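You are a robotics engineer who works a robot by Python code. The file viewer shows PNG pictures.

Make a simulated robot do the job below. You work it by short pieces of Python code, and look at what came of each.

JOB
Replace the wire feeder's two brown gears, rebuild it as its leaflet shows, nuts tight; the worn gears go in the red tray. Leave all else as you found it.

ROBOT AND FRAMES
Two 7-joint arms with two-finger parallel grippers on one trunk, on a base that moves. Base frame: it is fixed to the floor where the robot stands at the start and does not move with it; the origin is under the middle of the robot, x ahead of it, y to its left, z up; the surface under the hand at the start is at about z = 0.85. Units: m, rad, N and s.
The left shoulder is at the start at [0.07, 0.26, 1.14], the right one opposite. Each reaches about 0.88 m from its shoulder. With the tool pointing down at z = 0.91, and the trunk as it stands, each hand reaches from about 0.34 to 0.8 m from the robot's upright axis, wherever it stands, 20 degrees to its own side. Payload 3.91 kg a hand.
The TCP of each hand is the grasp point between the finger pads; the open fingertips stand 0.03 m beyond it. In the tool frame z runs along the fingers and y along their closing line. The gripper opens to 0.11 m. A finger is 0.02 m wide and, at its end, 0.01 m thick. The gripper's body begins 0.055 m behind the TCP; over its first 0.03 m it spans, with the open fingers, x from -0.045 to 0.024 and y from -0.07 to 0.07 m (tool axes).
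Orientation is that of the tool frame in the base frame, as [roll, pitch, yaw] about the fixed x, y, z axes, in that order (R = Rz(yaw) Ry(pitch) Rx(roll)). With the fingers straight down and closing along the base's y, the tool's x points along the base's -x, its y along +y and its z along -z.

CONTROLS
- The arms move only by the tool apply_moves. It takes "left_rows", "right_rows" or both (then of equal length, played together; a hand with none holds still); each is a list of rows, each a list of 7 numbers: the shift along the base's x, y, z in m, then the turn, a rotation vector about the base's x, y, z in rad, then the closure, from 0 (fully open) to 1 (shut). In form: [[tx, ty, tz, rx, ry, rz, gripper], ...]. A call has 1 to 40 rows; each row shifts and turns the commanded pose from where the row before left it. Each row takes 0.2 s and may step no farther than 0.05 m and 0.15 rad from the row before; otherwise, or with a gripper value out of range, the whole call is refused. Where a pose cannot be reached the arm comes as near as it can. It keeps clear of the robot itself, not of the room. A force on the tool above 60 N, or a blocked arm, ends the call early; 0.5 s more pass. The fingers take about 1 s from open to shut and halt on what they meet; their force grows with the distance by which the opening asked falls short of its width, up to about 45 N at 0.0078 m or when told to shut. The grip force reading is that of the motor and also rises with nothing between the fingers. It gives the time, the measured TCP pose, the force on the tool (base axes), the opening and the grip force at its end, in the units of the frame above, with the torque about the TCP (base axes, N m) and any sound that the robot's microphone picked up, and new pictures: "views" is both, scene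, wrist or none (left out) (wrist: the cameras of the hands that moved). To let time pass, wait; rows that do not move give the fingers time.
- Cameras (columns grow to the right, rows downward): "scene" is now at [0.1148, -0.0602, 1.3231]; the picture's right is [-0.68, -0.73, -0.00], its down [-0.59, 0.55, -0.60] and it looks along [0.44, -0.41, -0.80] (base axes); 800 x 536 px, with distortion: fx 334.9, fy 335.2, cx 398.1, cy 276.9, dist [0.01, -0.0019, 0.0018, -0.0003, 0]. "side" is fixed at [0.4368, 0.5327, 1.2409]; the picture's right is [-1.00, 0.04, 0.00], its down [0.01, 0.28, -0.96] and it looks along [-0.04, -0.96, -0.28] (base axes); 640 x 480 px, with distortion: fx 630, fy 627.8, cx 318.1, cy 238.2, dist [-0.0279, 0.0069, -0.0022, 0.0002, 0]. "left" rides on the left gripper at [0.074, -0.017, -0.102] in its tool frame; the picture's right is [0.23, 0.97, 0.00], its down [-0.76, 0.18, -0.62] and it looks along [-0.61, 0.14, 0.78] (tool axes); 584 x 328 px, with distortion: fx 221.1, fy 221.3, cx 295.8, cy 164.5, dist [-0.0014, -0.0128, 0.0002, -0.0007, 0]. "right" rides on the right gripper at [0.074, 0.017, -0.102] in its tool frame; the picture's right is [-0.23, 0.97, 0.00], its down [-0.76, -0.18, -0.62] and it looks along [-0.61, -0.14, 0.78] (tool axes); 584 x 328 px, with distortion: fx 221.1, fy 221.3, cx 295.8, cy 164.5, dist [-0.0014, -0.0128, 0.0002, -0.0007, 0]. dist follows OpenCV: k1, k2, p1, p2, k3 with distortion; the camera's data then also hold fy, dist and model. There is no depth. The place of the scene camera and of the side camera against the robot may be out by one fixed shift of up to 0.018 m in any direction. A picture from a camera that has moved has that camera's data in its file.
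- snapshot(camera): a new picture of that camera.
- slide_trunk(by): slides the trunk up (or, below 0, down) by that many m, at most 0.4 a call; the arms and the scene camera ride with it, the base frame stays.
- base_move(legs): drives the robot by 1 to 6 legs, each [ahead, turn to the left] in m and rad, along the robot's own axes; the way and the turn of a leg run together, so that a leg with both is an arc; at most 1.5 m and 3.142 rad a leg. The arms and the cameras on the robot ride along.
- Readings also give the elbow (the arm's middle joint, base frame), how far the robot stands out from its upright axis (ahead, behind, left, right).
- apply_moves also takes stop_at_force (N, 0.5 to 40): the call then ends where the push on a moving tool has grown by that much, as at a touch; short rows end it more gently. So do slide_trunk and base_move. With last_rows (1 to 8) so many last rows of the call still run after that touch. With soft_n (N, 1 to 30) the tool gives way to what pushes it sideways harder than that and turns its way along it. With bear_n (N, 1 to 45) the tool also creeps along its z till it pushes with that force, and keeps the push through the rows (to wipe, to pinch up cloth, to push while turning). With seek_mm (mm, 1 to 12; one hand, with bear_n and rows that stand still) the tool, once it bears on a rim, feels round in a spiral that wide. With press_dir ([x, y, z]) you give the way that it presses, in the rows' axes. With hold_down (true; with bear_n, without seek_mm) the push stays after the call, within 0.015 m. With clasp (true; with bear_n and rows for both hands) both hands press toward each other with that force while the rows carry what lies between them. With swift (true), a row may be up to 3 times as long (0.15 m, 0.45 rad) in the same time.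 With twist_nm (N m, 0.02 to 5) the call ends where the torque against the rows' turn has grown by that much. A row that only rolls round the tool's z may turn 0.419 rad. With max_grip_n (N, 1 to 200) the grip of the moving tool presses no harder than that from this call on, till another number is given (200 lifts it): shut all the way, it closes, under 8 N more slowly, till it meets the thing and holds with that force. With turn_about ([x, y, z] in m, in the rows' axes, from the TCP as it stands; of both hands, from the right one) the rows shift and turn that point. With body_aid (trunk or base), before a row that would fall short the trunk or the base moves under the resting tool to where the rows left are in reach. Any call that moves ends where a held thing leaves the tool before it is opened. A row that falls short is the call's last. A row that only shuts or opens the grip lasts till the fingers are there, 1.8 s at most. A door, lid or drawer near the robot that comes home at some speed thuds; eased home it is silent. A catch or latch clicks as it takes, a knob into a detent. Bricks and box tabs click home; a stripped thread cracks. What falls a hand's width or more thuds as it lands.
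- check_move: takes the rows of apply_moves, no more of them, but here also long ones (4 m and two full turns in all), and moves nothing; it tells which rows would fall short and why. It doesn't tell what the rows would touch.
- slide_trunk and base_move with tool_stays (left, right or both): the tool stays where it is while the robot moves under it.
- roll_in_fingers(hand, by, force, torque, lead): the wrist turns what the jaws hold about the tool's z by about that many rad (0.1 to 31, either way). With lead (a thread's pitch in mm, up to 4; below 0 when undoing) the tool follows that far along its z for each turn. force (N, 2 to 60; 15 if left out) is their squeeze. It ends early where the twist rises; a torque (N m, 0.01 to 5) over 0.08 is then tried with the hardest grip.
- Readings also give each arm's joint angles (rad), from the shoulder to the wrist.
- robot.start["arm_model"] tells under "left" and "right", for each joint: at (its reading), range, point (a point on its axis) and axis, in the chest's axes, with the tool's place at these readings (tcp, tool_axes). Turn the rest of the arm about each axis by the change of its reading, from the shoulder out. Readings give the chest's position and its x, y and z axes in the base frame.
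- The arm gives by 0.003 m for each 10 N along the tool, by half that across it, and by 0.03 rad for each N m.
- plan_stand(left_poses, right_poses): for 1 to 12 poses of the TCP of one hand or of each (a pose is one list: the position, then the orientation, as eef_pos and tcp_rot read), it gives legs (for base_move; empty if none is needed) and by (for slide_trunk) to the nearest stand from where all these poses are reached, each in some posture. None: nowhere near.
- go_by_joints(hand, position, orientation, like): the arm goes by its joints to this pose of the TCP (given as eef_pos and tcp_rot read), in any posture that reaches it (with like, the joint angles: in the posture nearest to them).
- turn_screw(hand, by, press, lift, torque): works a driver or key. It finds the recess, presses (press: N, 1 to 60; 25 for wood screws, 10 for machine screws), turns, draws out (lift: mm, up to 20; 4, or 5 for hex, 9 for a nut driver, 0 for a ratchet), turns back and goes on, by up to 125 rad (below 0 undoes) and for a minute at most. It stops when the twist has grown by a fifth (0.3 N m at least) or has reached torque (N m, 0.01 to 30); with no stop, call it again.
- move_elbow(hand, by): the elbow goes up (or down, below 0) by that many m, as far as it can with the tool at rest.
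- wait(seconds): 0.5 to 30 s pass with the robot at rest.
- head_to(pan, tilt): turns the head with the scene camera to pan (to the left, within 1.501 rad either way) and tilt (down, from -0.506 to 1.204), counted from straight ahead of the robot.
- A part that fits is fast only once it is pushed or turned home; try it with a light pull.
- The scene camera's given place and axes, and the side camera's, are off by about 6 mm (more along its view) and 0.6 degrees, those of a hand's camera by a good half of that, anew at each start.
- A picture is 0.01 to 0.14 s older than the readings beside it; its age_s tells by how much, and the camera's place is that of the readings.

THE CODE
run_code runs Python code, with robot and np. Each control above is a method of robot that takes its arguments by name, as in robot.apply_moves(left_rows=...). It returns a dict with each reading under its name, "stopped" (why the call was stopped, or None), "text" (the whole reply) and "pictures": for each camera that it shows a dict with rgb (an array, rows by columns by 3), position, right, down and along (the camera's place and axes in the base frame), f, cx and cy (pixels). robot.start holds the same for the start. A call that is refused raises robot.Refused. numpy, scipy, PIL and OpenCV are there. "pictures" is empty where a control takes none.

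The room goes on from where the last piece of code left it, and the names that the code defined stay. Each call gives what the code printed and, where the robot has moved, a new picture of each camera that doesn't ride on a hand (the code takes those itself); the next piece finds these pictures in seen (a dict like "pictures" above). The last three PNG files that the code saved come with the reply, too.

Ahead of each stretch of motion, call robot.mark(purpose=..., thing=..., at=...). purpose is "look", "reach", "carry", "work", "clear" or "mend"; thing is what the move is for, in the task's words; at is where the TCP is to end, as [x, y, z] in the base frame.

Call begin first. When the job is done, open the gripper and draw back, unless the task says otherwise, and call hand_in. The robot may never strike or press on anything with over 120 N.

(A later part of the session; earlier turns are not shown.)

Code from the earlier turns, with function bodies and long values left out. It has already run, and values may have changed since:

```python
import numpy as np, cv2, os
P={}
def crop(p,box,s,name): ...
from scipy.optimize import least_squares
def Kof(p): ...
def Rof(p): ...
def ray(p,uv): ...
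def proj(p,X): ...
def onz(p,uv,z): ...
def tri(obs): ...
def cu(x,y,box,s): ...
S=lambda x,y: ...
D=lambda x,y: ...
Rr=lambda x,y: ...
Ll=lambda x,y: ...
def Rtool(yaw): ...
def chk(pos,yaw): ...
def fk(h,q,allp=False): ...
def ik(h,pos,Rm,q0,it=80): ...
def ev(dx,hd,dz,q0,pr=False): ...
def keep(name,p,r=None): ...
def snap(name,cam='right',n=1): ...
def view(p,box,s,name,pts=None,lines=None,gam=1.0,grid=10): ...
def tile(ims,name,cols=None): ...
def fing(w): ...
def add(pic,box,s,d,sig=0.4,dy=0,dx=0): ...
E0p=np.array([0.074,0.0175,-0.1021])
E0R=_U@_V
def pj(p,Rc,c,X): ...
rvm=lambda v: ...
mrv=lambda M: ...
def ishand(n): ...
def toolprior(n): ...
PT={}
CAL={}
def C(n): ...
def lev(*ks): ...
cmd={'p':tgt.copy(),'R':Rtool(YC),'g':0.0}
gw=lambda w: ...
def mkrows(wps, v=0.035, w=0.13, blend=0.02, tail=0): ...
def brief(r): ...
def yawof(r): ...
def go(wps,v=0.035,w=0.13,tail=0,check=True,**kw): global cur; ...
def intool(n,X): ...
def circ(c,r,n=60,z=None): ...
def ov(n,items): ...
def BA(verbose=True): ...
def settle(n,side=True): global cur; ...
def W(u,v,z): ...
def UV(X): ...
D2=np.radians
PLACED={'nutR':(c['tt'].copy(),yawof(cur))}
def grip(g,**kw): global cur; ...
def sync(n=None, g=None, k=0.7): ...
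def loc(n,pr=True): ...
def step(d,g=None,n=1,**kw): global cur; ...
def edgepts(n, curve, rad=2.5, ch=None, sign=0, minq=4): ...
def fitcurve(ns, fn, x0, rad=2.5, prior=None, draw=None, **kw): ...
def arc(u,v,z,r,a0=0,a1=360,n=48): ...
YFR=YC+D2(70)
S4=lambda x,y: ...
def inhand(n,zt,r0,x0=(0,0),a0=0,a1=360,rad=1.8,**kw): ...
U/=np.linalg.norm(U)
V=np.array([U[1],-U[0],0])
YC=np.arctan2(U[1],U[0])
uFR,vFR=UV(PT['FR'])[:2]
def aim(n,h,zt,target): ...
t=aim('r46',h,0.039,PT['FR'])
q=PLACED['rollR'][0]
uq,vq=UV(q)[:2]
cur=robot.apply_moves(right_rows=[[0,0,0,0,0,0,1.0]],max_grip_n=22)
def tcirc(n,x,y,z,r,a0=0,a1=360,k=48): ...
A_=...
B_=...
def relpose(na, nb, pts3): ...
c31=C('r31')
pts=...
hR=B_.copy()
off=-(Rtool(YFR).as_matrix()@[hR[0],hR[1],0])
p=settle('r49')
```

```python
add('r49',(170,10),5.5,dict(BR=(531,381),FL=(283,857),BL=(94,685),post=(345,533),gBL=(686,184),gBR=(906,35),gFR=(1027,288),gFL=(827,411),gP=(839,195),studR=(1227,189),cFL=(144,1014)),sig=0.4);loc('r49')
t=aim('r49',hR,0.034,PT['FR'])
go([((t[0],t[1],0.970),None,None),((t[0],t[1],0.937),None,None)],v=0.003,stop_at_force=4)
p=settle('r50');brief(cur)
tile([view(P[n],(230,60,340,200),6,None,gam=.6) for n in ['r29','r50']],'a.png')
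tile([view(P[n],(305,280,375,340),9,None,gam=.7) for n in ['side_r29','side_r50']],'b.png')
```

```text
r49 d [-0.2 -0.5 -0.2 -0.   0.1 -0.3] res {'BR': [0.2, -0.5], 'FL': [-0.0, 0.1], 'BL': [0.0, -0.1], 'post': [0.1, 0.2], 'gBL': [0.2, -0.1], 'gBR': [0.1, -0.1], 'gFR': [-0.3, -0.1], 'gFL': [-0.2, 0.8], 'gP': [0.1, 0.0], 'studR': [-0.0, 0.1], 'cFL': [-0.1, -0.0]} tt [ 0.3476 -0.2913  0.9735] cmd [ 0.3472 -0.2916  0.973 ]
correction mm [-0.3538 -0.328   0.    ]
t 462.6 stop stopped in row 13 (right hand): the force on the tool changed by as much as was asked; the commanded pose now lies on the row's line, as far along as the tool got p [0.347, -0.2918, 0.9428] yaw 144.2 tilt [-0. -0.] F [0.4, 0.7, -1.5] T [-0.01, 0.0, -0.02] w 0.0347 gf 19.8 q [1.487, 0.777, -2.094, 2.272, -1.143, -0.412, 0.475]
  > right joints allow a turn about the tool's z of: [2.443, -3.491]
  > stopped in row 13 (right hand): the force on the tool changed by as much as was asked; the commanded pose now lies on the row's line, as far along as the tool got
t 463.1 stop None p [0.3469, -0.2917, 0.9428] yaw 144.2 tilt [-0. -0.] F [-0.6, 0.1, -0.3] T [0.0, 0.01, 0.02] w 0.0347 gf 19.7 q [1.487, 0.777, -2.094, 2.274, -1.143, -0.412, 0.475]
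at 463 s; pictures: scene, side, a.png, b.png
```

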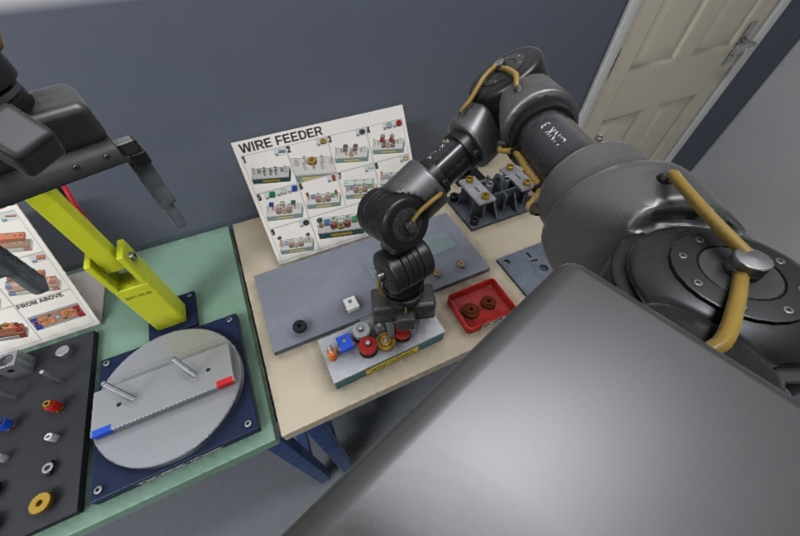

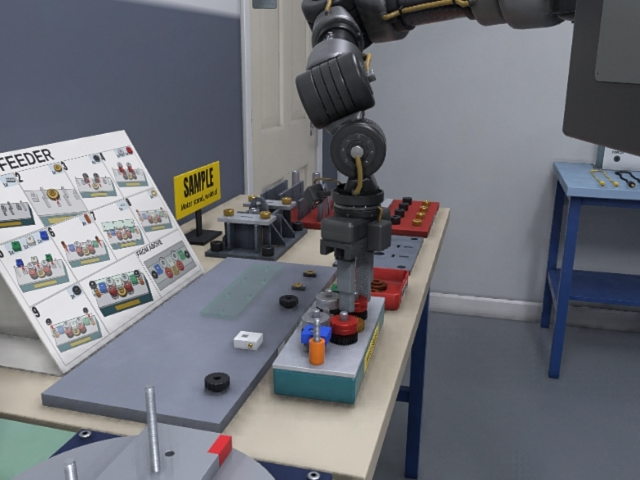

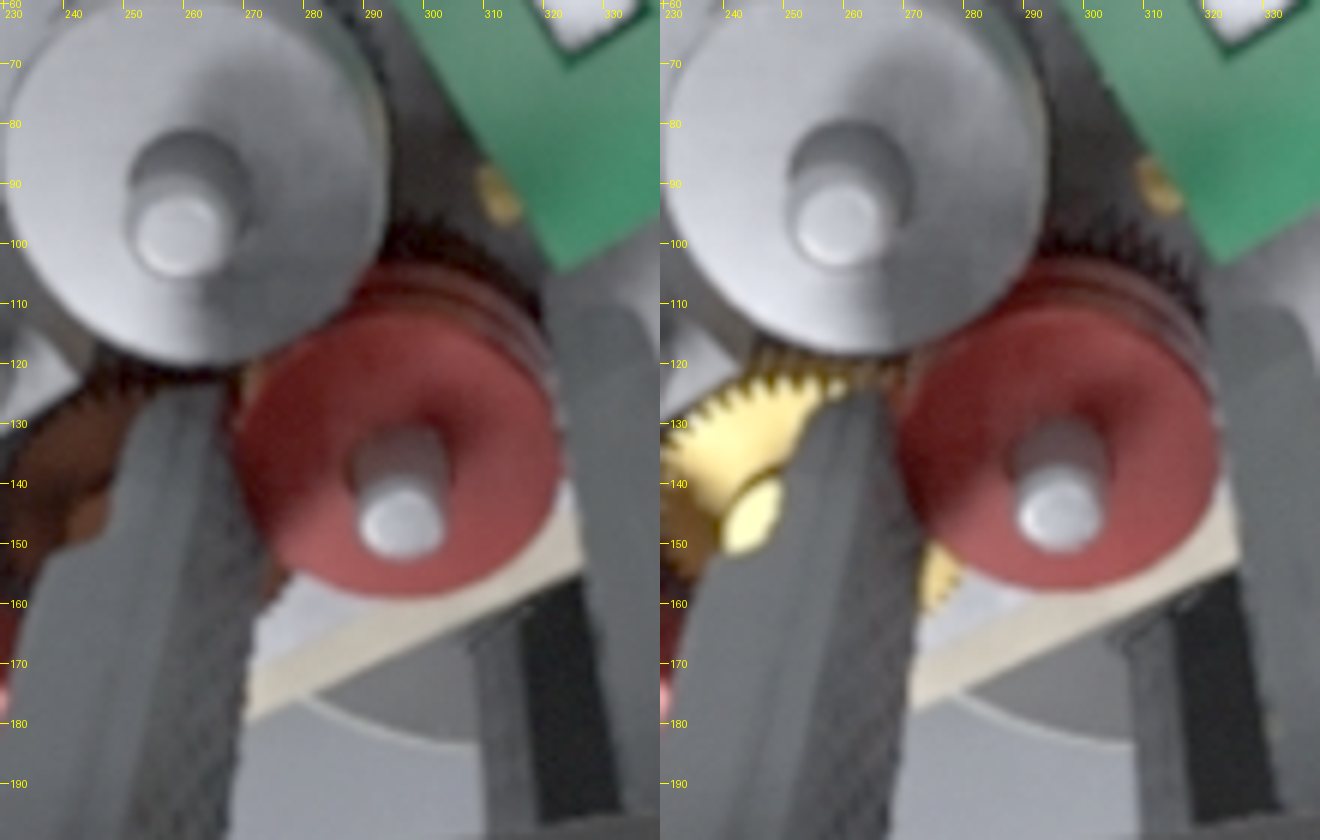

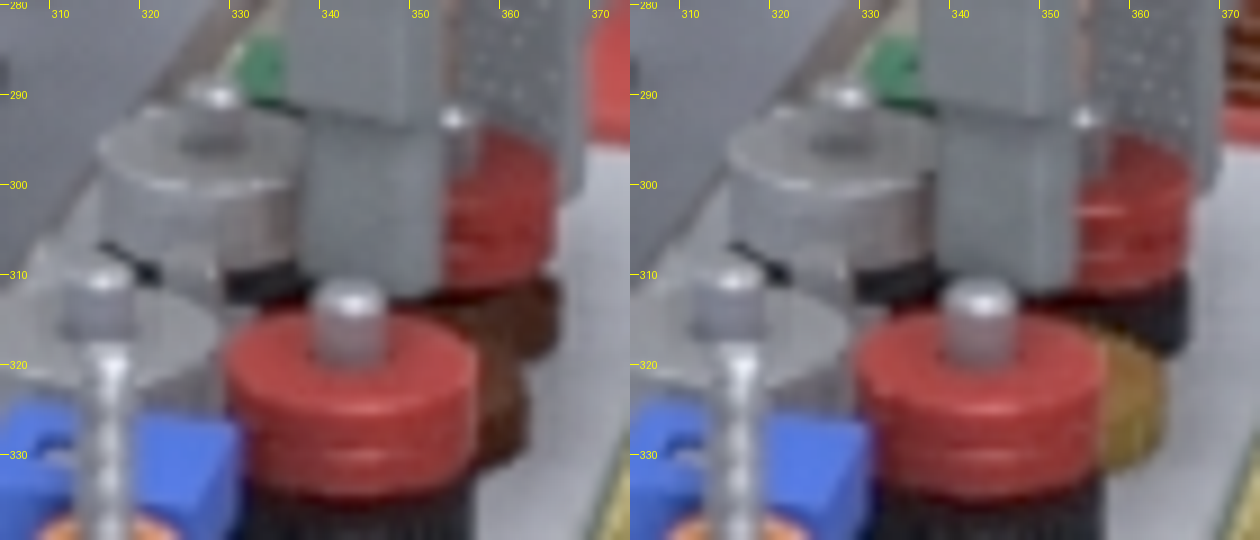

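```python
cmd['p']=np.array([t[0],t[1],0.9428])
robot.mark(purpose='clear',thing='right red roller',at=W(uFR,vFR,0.975).tolist())
grip(gw(0.042))
q=PLACED['white'][0];uq,vq=UV(q)[:2];print(q,np.degrees(PLACED['white'][1]))
robot.mark(purpose='reach',thing='white wire guide',at=q.tolist())
go([(cmd['p']+[0,0,0.035],None,None),(W(-0.025,0.01,0.99),YC+D2(90),None),(W(0.015,0.095,0.965),YC+D2(165),None),(W(uq,vq,0.935),YC+np.pi,None),(W(uq,vq,0.8988),None,None)],v=0.03)
cur=robot.apply_moves(right_rows=[[0,0,0,0,0,0,1.0]],max_grip_n=22);cmd['g']=1.0;brief(cur)
p=settle('r51');brief(cur)
tile([view(P[n],(255,90,340,170),8,None,gam=1) for n in ['r27','r51']],'a.png')
def tsq(n,x,y,z,a,b,k=14,m=0.12):
    c=C(n);s=np.linspace(-1+m,1-m,k)
    Ls=[np.c_[np.full(k,x+a),y+b*s,np.full(k,z)],np.c_[np.full(k,x-a),y+b*s,np.full(k,z)],np.c_[x+a*s,np.full(k,y+b),np.full(k,z)],np.c_[x+a*s,np.full(k,y-b),np.full(k,z)]]
    return [l@c['Rt'].T+c['tt'] for l in Ls]
def blk(n,x,y,z,a=0.0138,hs=0.0042,hy=0.005,th=0.012):
    return tsq(n,x,y,z,a,0.0155)[1:2]+tsq(n,x,y,z+th,a,0.0155)[0:1]+tsq(n,x,y+hy,z,hs,hs,k=8,m=.3)
A2=fitcurve(['r27'],lambda x,n:blk(n,x[0],0,0.0211,x[1],x[2],x[3],x[4]),[0,0.0138,0.0042,0.005,0.012],rad=1.8)
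B2=fitcurve(['r51'],lambda x,n:blk(n,x[0],x[1],x[2],*A2[1:]),[0,0,0.0211],rad=2.2)
```

```text
t 463.6 stop None p [0.3471, -0.2919, 0.9427] yaw 144.2 tilt [-0. -0.] F [-1.0, 0.2, 0.1] T [0.01, 0.01, 0.01] w 0.0427 gf 0.1 q [1.485, 0.777, -2.094, 2.272, -1.141, -0.412, 0.471]
  > right joints allow a turn about the tool's z of: [2.443, -3.491]
[ 0.4935 -0.2676  0.8988] 253.9115555718762
t 468.0 stop None p [0.4923, -0.2676, 0.8973] yaw 253.9 tilt [-0.003  0.002] F [0.1, 0.1, 0.5] T [0.01, -0.01, -0.02] w 0.0427 gf 0.1 q [1.492, 0.548, -2.15, 1.67, -0.96, -0.119, -1.758]
  > right joints allow a turn about the tool's z of: [4.887, -1.396]
t 469.1 stop None p [0.4923, -0.2673, 0.8975] yaw 254.5 tilt [-0.005  0.003] F [0.1, -0.4, 0.0] T [0.01, -0.06, -0.02] w 0.0316 gf 22.2 q [1.494, 0.548, -2.15, 1.67, -0.958, -0.119, -1.766]
  > right joints allow a turn about the tool's z of: [4.887, -1.396]
t 469.6 stop None p [0.4923, -0.2674, 0.8976] yaw 254.4 tilt [-0.005  0.003] F [-0.1, 0.1, -0.5] T [-0.01, -0.02, -0.01] w 0.0316 gf 22.0 q [1.494, 0.548, -2.15, 1.67, -0.96, -0.119, -1.766]
fit [-0.0002  0.0141  0.0043  0.0049  0.012 ] n 60 mad px 0.08
fit [-0.0007  0.      0.0201] n 59 mad px 0.09
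at 470 s; pictures: scene, side, a.png
```

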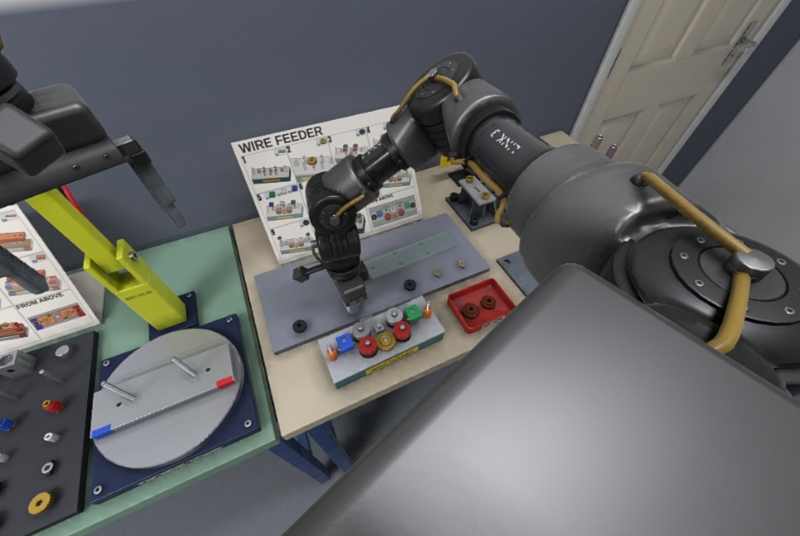

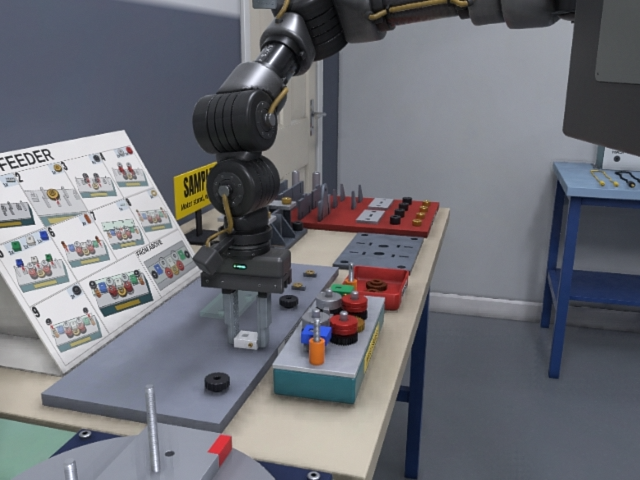

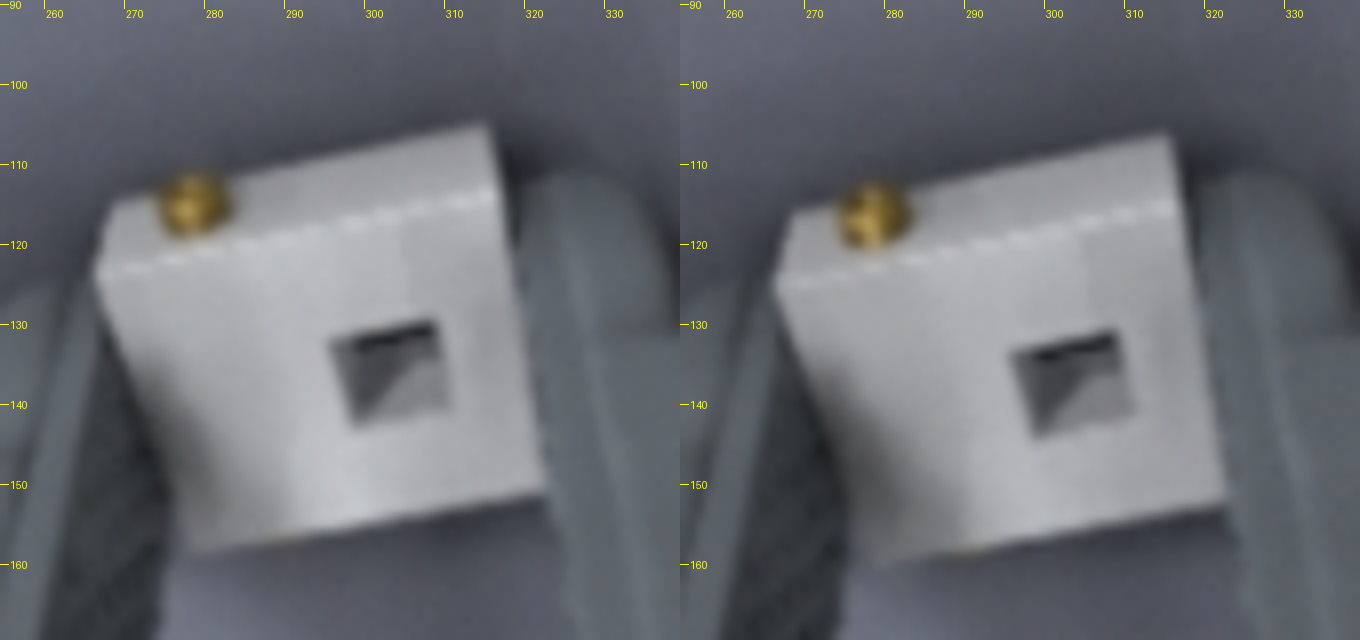

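```python
hW=np.array([B2[0],B2[1]+A2[3]]);off=-(Rtool(YC+np.pi).as_matrix()@[hW[0],hW[1],0]);po=PT['post'].copy();po[2]=0
robot.mark(purpose='carry',thing='white wire guide onto its post',at=(po+off+[0,0,0.942]).tolist())
sync('r51',k=0)
go([(cmd['p']+[0,0,0.03],None,None),(W(0.018,0.08,0.972),None,None),(W(0.002,0.02,0.982),None,None),(po+off+[0,0,0.974],YC+np.pi,None),(po+off+[0,0,0.961],None,None)],v=0.03)
p=settle('r52');brief(cur)
view(p,(200,10,400,210),6,'a.png',pts=[proj(C('r52'),PT[k]) for k in PT],gam=.7)
```

```text
t 471.6 stop None p [0.3841, -0.2636, 0.9604] yaw 253.9 tilt [-0.002  0.   ] F [0.3, -0.3, -0.6] T [0.03, -0.03, 0.0] w 0.0316 gf 22.6 q [1.595, 0.66, -2.143, 2.203, -1.091, -0.3, -1.4]
  > right joints allow a turn about the tool's z of: [4.363, -1.571]
t 472.1 stop None p [0.3839, -0.2635, 0.9607] yaw 253.9 tilt [0.001 0.002] F [0.3, 0.1, 0.8] T [0.04, 0.02, -0.01] w 0.0316 gf 22.7 q [1.597, 0.661, -2.143, 2.203, -1.091, -0.3, -1.4]
at 472 s; pictures: scene, side, a.png
```

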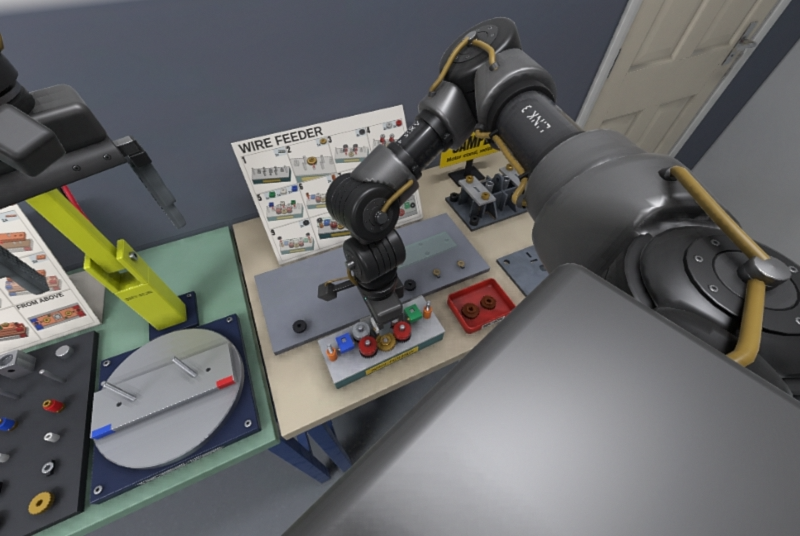

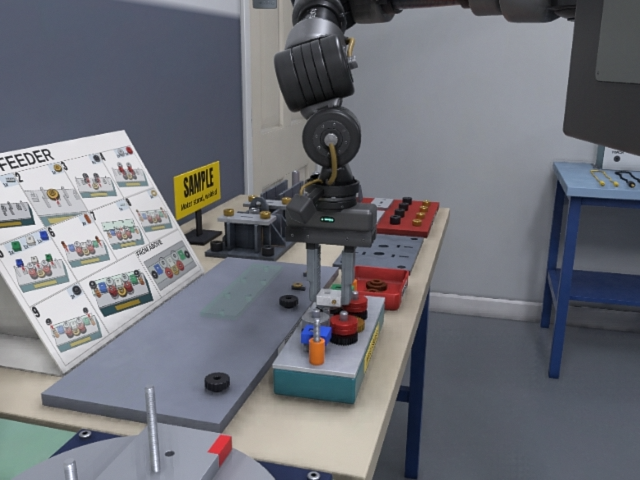

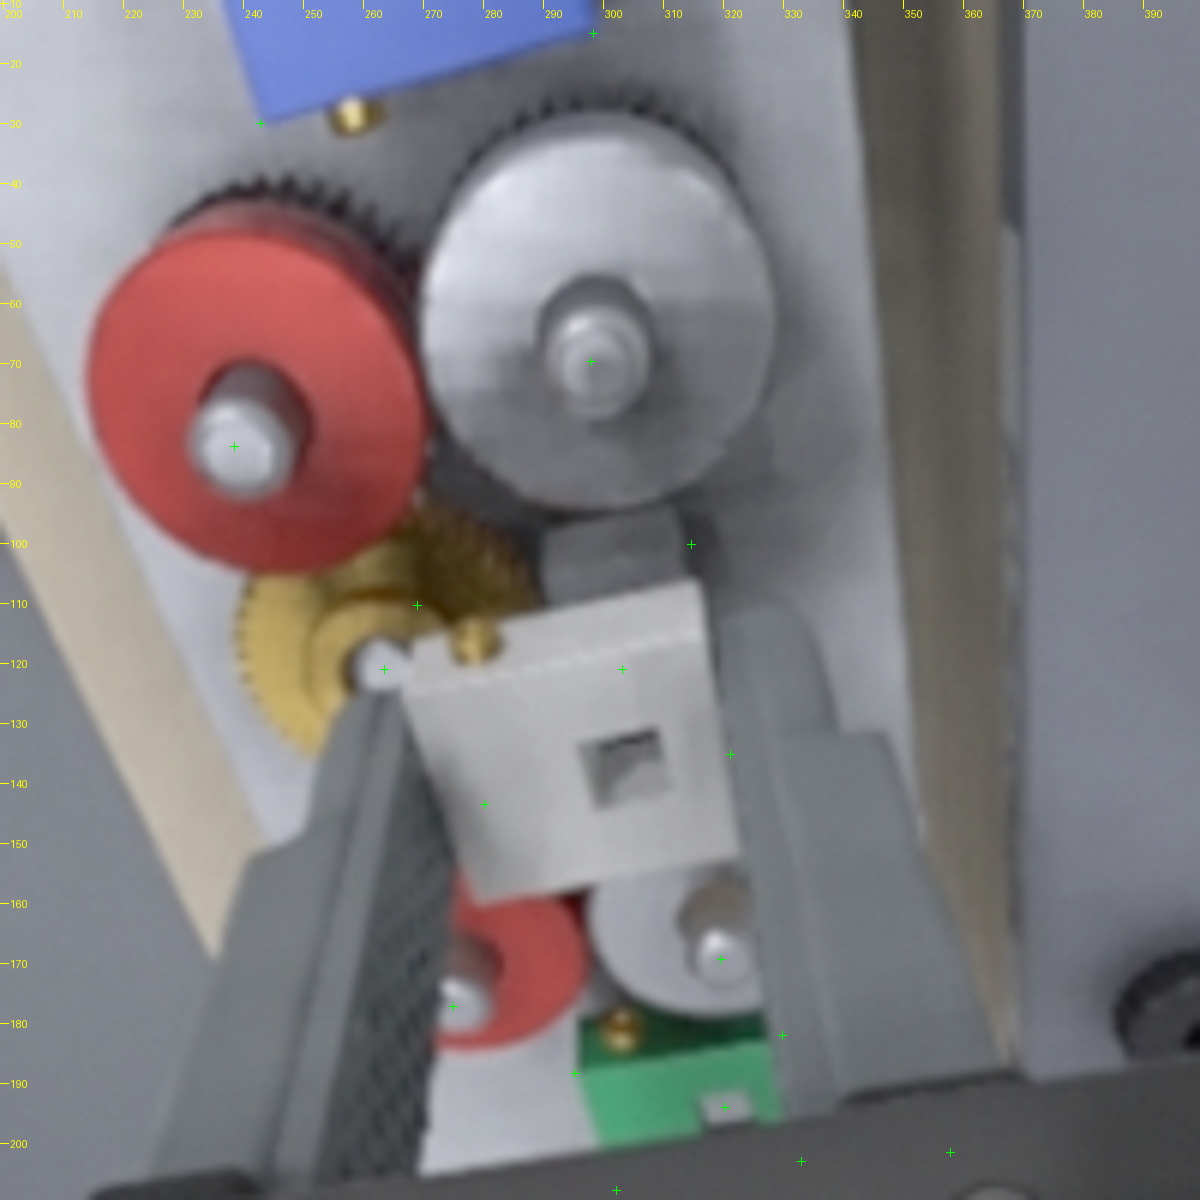

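```python
add('r52',(200,10),6,dict(FL=(237,447),BL=(596,363),FR=(455,1004),BR=(722,957),bFR=(265,126),bBR=(598,36),gFL=(578,1074),pin=(384,666)),sig=0.4);loc('r52')
c25=C('r25');hole25=c25['tt']+c25['Rt']@[A2[0],A2[3],0.027];print(hole25,PT['post'])
t=aim('r52',hW,0.032,(hole25+PT['post'])/2)
go([((t[0],t[1],0.957),None,None),((t[0],t[1],0.936),None,None)],v=0.003,stop_at_force=4)
p=settle('r53');brief(cur)
tile([view(P[n],(230,60,340,200),6,None,gam=.9) for n in ['r25','r53']],'a.png')
tile([view(P[n],(305,280,375,340),9,None,gam=.8) for n in ['side_r25','side_r53']],'b.png')
```

```text
r52 d [-0.1  0.3  0.4 -0.1  0.   0.3] res {'FL': [0.2, -0.0], 'BL': [-0.3, -0.2], 'FR': [0.2, 0.2], 'BR': [0.2, 0.3], 'bFR': [-0.1, -0.2], 'bBR': [-0.2, -0.0], 'gFL': [-0.2, -0.2], 'pin': [0.4, 0.5]} tt [ 0.3832 -0.2634  0.9614] cmd [ 0.3838 -0.2627  0.961 ]
[ 0.388  -0.2643  0.9156] [ 0.3883 -0.2647  0.9198]
correction mm [0.4294 0.8218 0.    ]
t 473.8 stop stopped in row 6 (right hand): the force on the tool changed by as much as was asked; the commanded pose now lies on the row's line, as far along as the tool got p [0.3847, -0.2628, 0.9519] yaw 253.9 tilt [0.001 0.002] F [-1.0, 0.2, 0.8] T [-0.03, 0.0, 0.03] w 0.0316 gf 22.4 q [1.573, 0.653, -2.143, 2.178, -1.082, -0.312, -1.415]
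  > right joints allow a turn about the tool's z of: [4.363, -1.571]
  > stopped in row 6 (right hand): the force on the tool changed by as much as was asked; the commanded pose now lies on the row's line, as far along as the tool got
t 474.3 stop None p [0.3847, -0.2628, 0.9519] yaw 253.9 tilt [0.001 0.002] F [-0.3, -0.2, 0.4] T [-0.01, -0.02, 0.01] w 0.0316 gf 22.5 q [1.573, 0.654, -2.143, 2.178, -1.082, -0.312, -1.415]
at 474 s; pictures: scene, side, a.png, b.png
```

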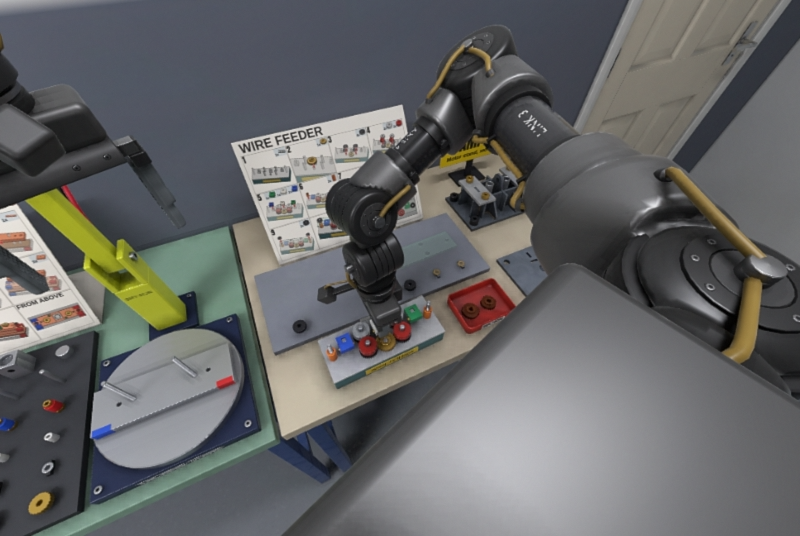

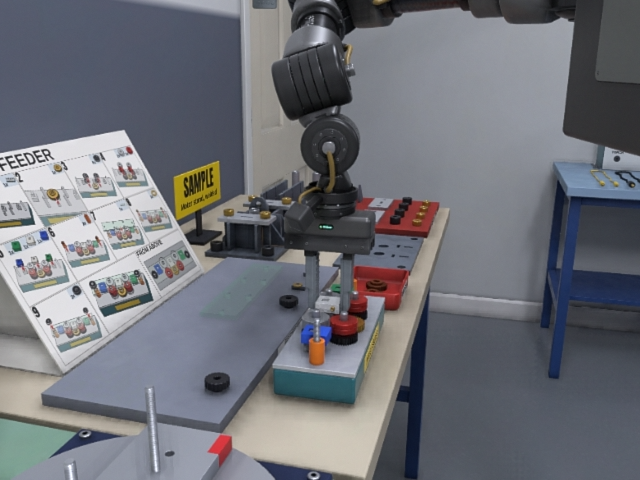

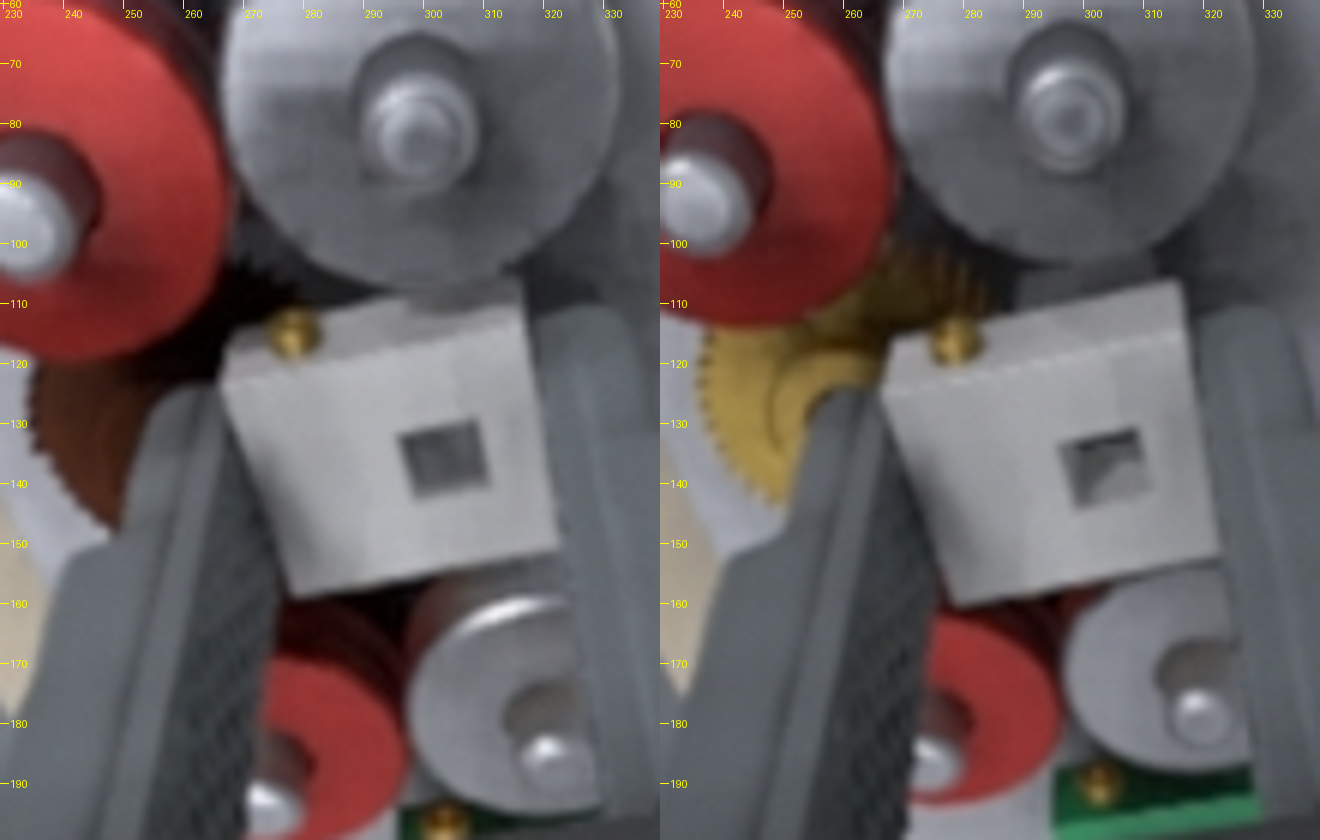

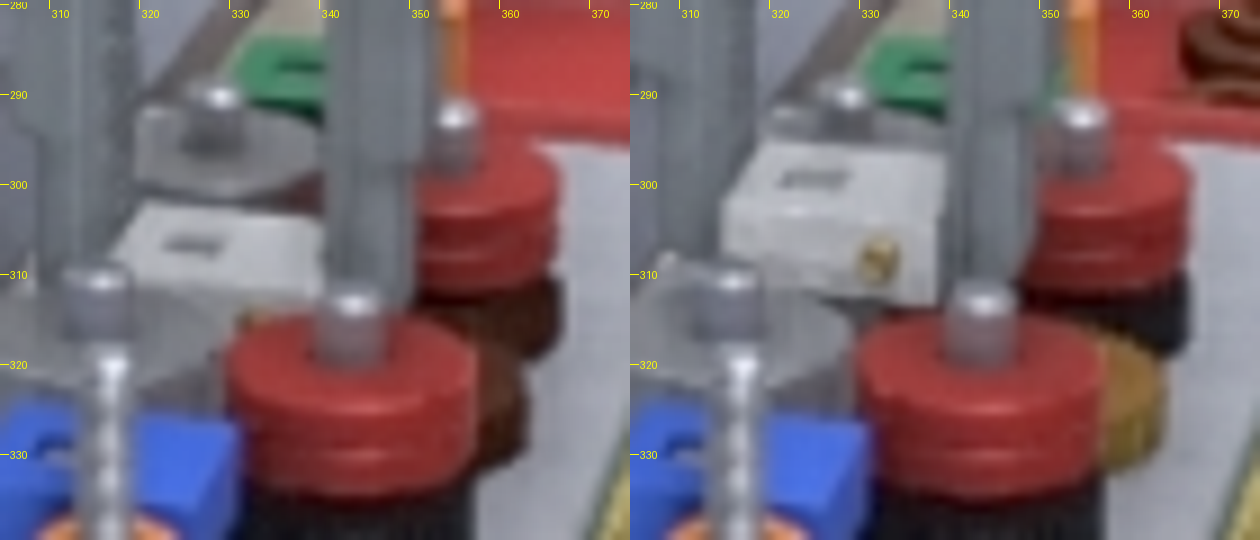

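```python
view(p,(200,10,400,210),6,'a.png',pts=[proj(C('r53'),PT[k]) for k in PT],gam=.7)
```

```text
at 474 s; pictures: a.png
```

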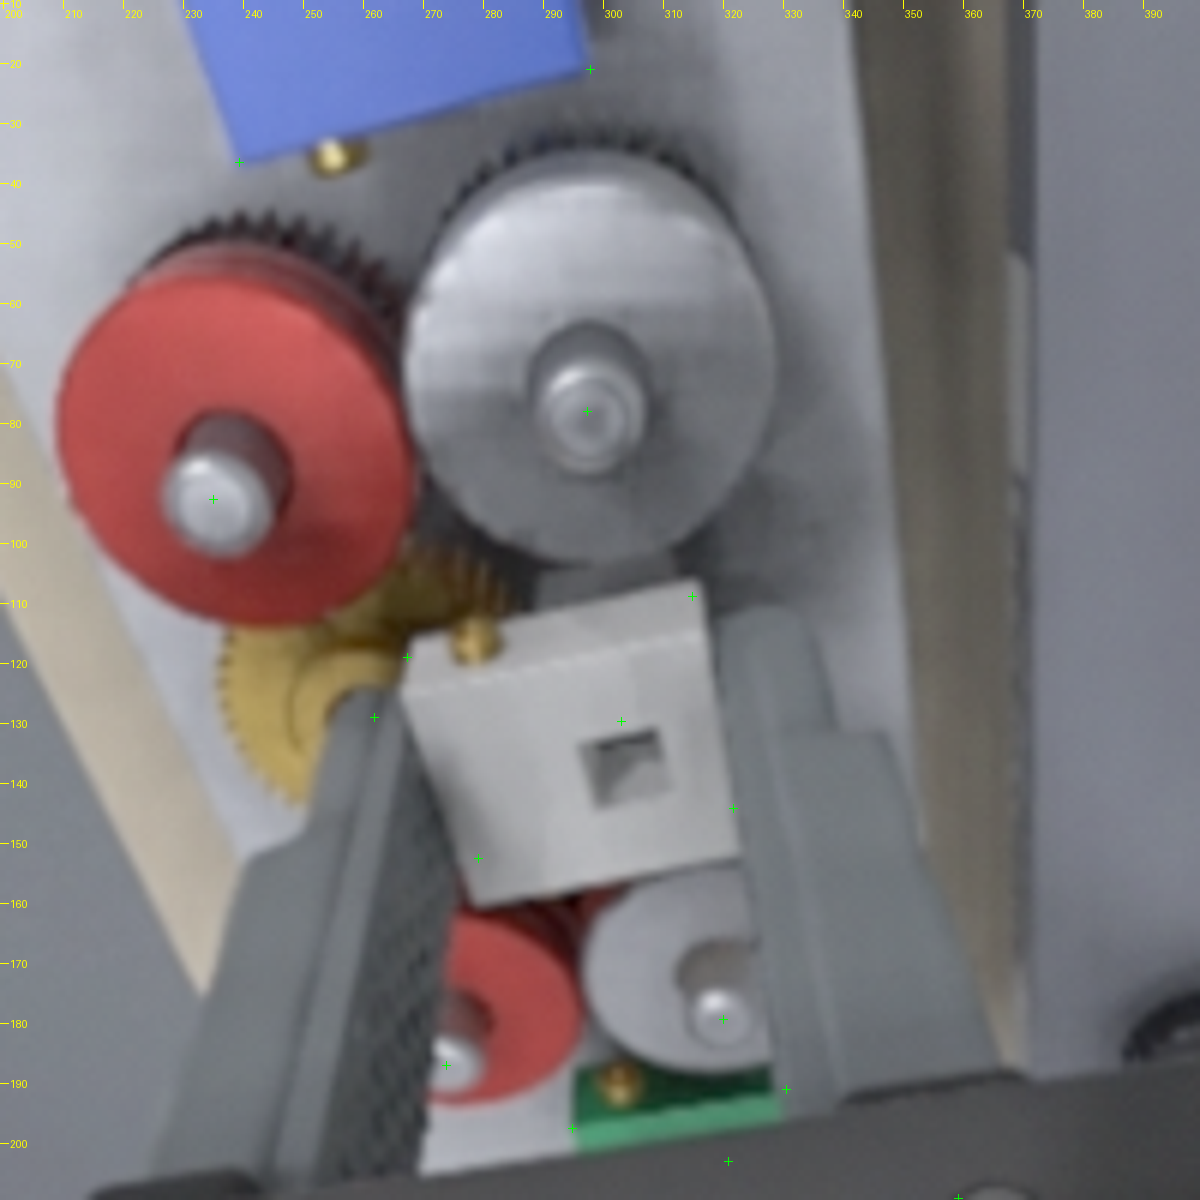

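```python
add('r53',(200,10),6,dict(FL=(213,502),BL=(586,414),FR=(445,1068),BR=(716,1017),bFR=(241,166),bBR=(590,70),gFL=(573,1127)),sig=0.4);loc('r53')
B3=fitcurve(['r53'],lambda x,n:blk(n,x[0],x[1],x[2],*A2[1:]),[-0.0007,0,0.0201],rad=1.5)
c=C('r53');print(UV(c['tt']+c['Rt']@[B3[0],B3[1]+A2[3],0.032]),UV(hole25),UV(PT['post']))
for n in ['r24','r25']:
    print(n,[UV(onz(C(n),uv,0.9215)) for uv in ([cu(*a,(200,10),6) for a in ([(583,645),(651,630),(663,690),(597,705)] if n=='r24' else [(578,735),(657,718),(670,785),(594,802)])])])
```

```text
r53 d [ 0.2  0.1  0.2 -0.1  0.   0.1] res {'FL': [0.0, -0.3], 'BL': [0.1, -0.1], 'FR': [0.2, -0.5], 'BR': [1.1, 0.4], 'bFR': [-0.3, -0.2], 'bBR': [-0.2, 0.4], 'gFL': [-0.2, 0.3]} tt [ 0.3847 -0.2621  0.9519] cmd [ 0.3847 -0.2628  0.9519]
fit [-0.0003  0.0001  0.0195] n 60 mad px 0.11
[0.0008 0.0138 0.9199] [-0.0001  0.0126  0.9156] [-0.0004  0.013   0.9198]
r24 [array([0.0042, 0.0089, 0.9215]), array([0.0043, 0.0171, 0.9215]), array([-0.0038,  0.017 ,  0.9215]), array([-0.004 ,  0.0088,  0.9215])]
r25 [array([0.0041, 0.0083, 0.9215]), array([0.0042, 0.017 , 0.9215]), array([-0.0043,  0.0168,  0.9215]), array([-0.0046,  0.0081,  0.9215])]
at 474 s; pictures: none, as the robot has not moved
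```

```python
robot.mark(purpose='mend',thing='white wire guide onto its post',at=(po+off+[0,0,0.9415]).tolist())
d=-0.0008*U-0.0009*V;cmd['p']=c['tt'].copy();t=cmd['p']+d
rows=[[d[0],d[1],0.0004,0,0,0,1.0]]+[[0,0,-0.001,0,0,0,1.0]]*2+[[0,0,-0.0022,0,0,0,1.0]]*6
cur=robot.apply_moves(right_rows=rows,stop_at_force=4);brief(cur)
p=settle('r54');brief(cur)
tile([view(P[n],(230,60,340,200),6,None,gam=.9) for n in ['r25','r54']],'a.png')
tile([view(P[n],(305,280,375,340),9,None,gam=.8) for n in ['side_r25','side_r54']],'b.png')
```

```text
t 476.7 stop stopped in row 9 (right hand): the force on the tool changed by as much as was asked; the commanded pose now lies on the row's line, as far along as the tool got p [0.3842, -0.2626, 0.9405] yaw 253.9 tilt [0.001 0.002] F [0.8, 0.0, 0.9] T [-0.01, 0.02, -0.02] w 0.0316 gf 22.3 q [1.545, 0.654, -2.147, 2.159, -1.068, -0.333, -1.438]
  > right joints allow a turn about the tool's z of: [4.363, -1.571]
  > stopped in row 9 (right hand): the force on the tool changed by as much as was asked; the commanded pose now lies on the row's line, as far along as the tool got
t 477.2 stop None p [0.3842, -0.2626, 0.9405] yaw 253.9 tilt [0.001 0.002] F [-0.5, 0.7, 0.1] T [-0.05, 0.0, -0.01] w 0.0316 gf 22.3 q [1.545, 0.654, -2.147, 2.159, -1.068, -0.333, -1.438]
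at 477 s; pictures: scene, side, a.png, b.png
```

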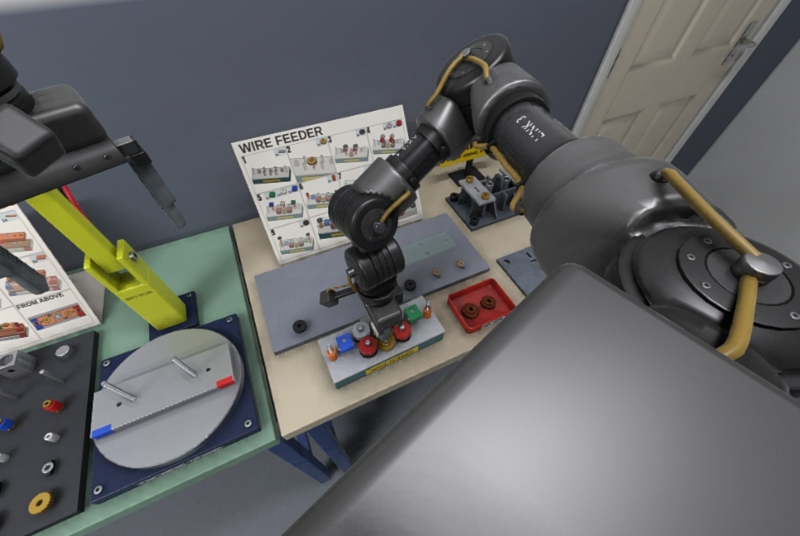

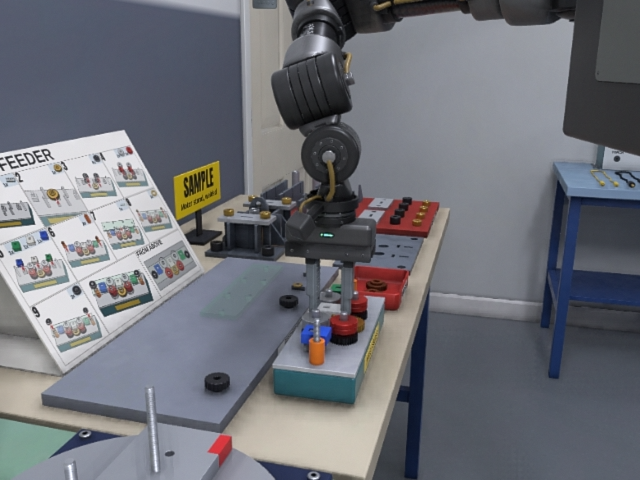

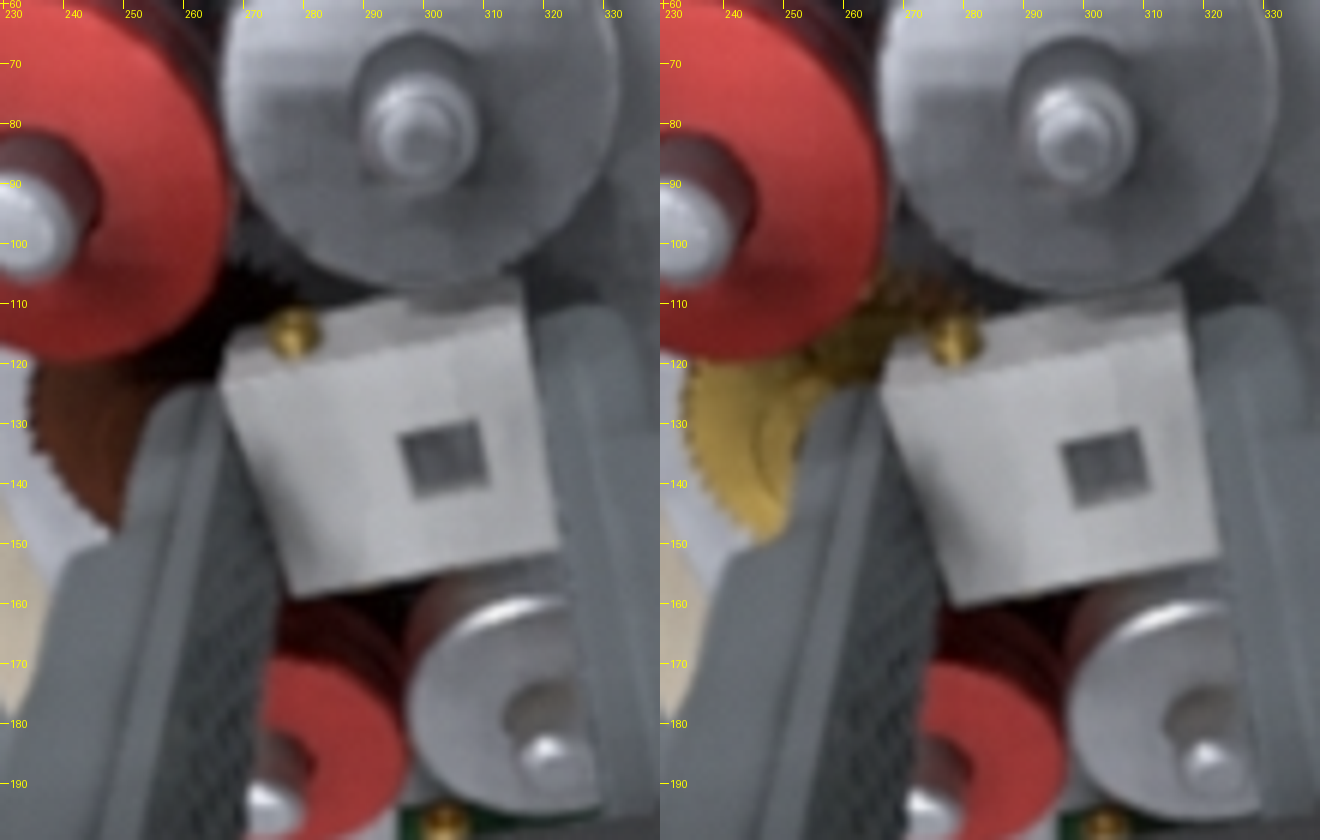

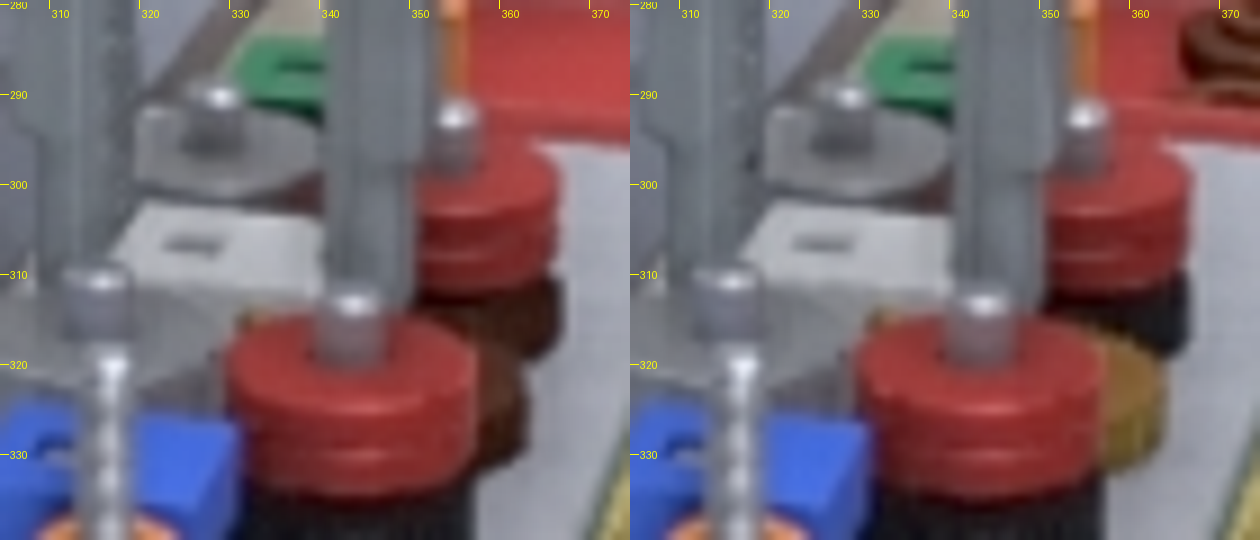

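```python
cmd['p']=np.array([t[0],t[1],0.941])
robot.mark(purpose='clear',thing='white wire guide',at=[t[0],t[1],0.975])
grip(gw(0.040))
q=PLACED['cover'][0];uq,vq=UV(q)[:2];print(q,np.degrees(PLACED['cover'][1]))
robot.mark(purpose='reach',thing='clear cover',at=q.tolist())
go([(cmd['p']+[0,0,0.035],None,None),(W(-0.03,0.05,0.985),None,gw(0.05)),(W(uq+0.02,vq-0.02,0.955),None,gw(0.068)),(W(uq,vq,0.93),YC+np.pi,None),(W(uq,vq,0.9025),None,None)],v=0.035)
p=settle('r55');brief(cur)
tile([view(P[n],(220,40,360,200),5,None,gam=.9) for n in ['r23','r55']],'a.png')
```

```text
t 477.8 stop None p [0.3837, -0.2621, 0.9403] yaw 253.9 tilt [-0.001  0.002] F [0.9, 0.4, 0.7] T [-0.01, 0.01, 0.0] w 0.0404 gf 0.0 q [1.543, 0.653, -2.147, 2.161, -1.07, -0.335, -1.435]
  > right joints allow a turn about the tool's z of: [4.363, -1.571]
[ 0.5121 -0.4756  0.8986] 254.31262602846775
t 480.8 stop None p [0.5122, -0.4742, 0.9003] yaw 254.1 tilt [-0.004 -0.002] F [-0.9, -0.8, -0.2] T [0.0, -0.01, 0.01] w 0.0735 gf 0.0 q [1.508, 0.867, -2.192, 1.391, -0.908, 0.072, -2.3]
  > right joints allow a turn about the tool's z of: [5.585, -0.873]
t 481.3 stop None p [0.5122, -0.4742, 0.9002] yaw 254.1 tilt [-0.004 -0.002] F [-0.5, -0.2, -0.6] T [0.03, 0.0, 0.03] w 0.0684 gf 0.1 q [1.508, 0.866, -2.192, 1.389, -0.908, 0.073, -2.3]
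at 481 s; pictures: scene, side, a.png
```

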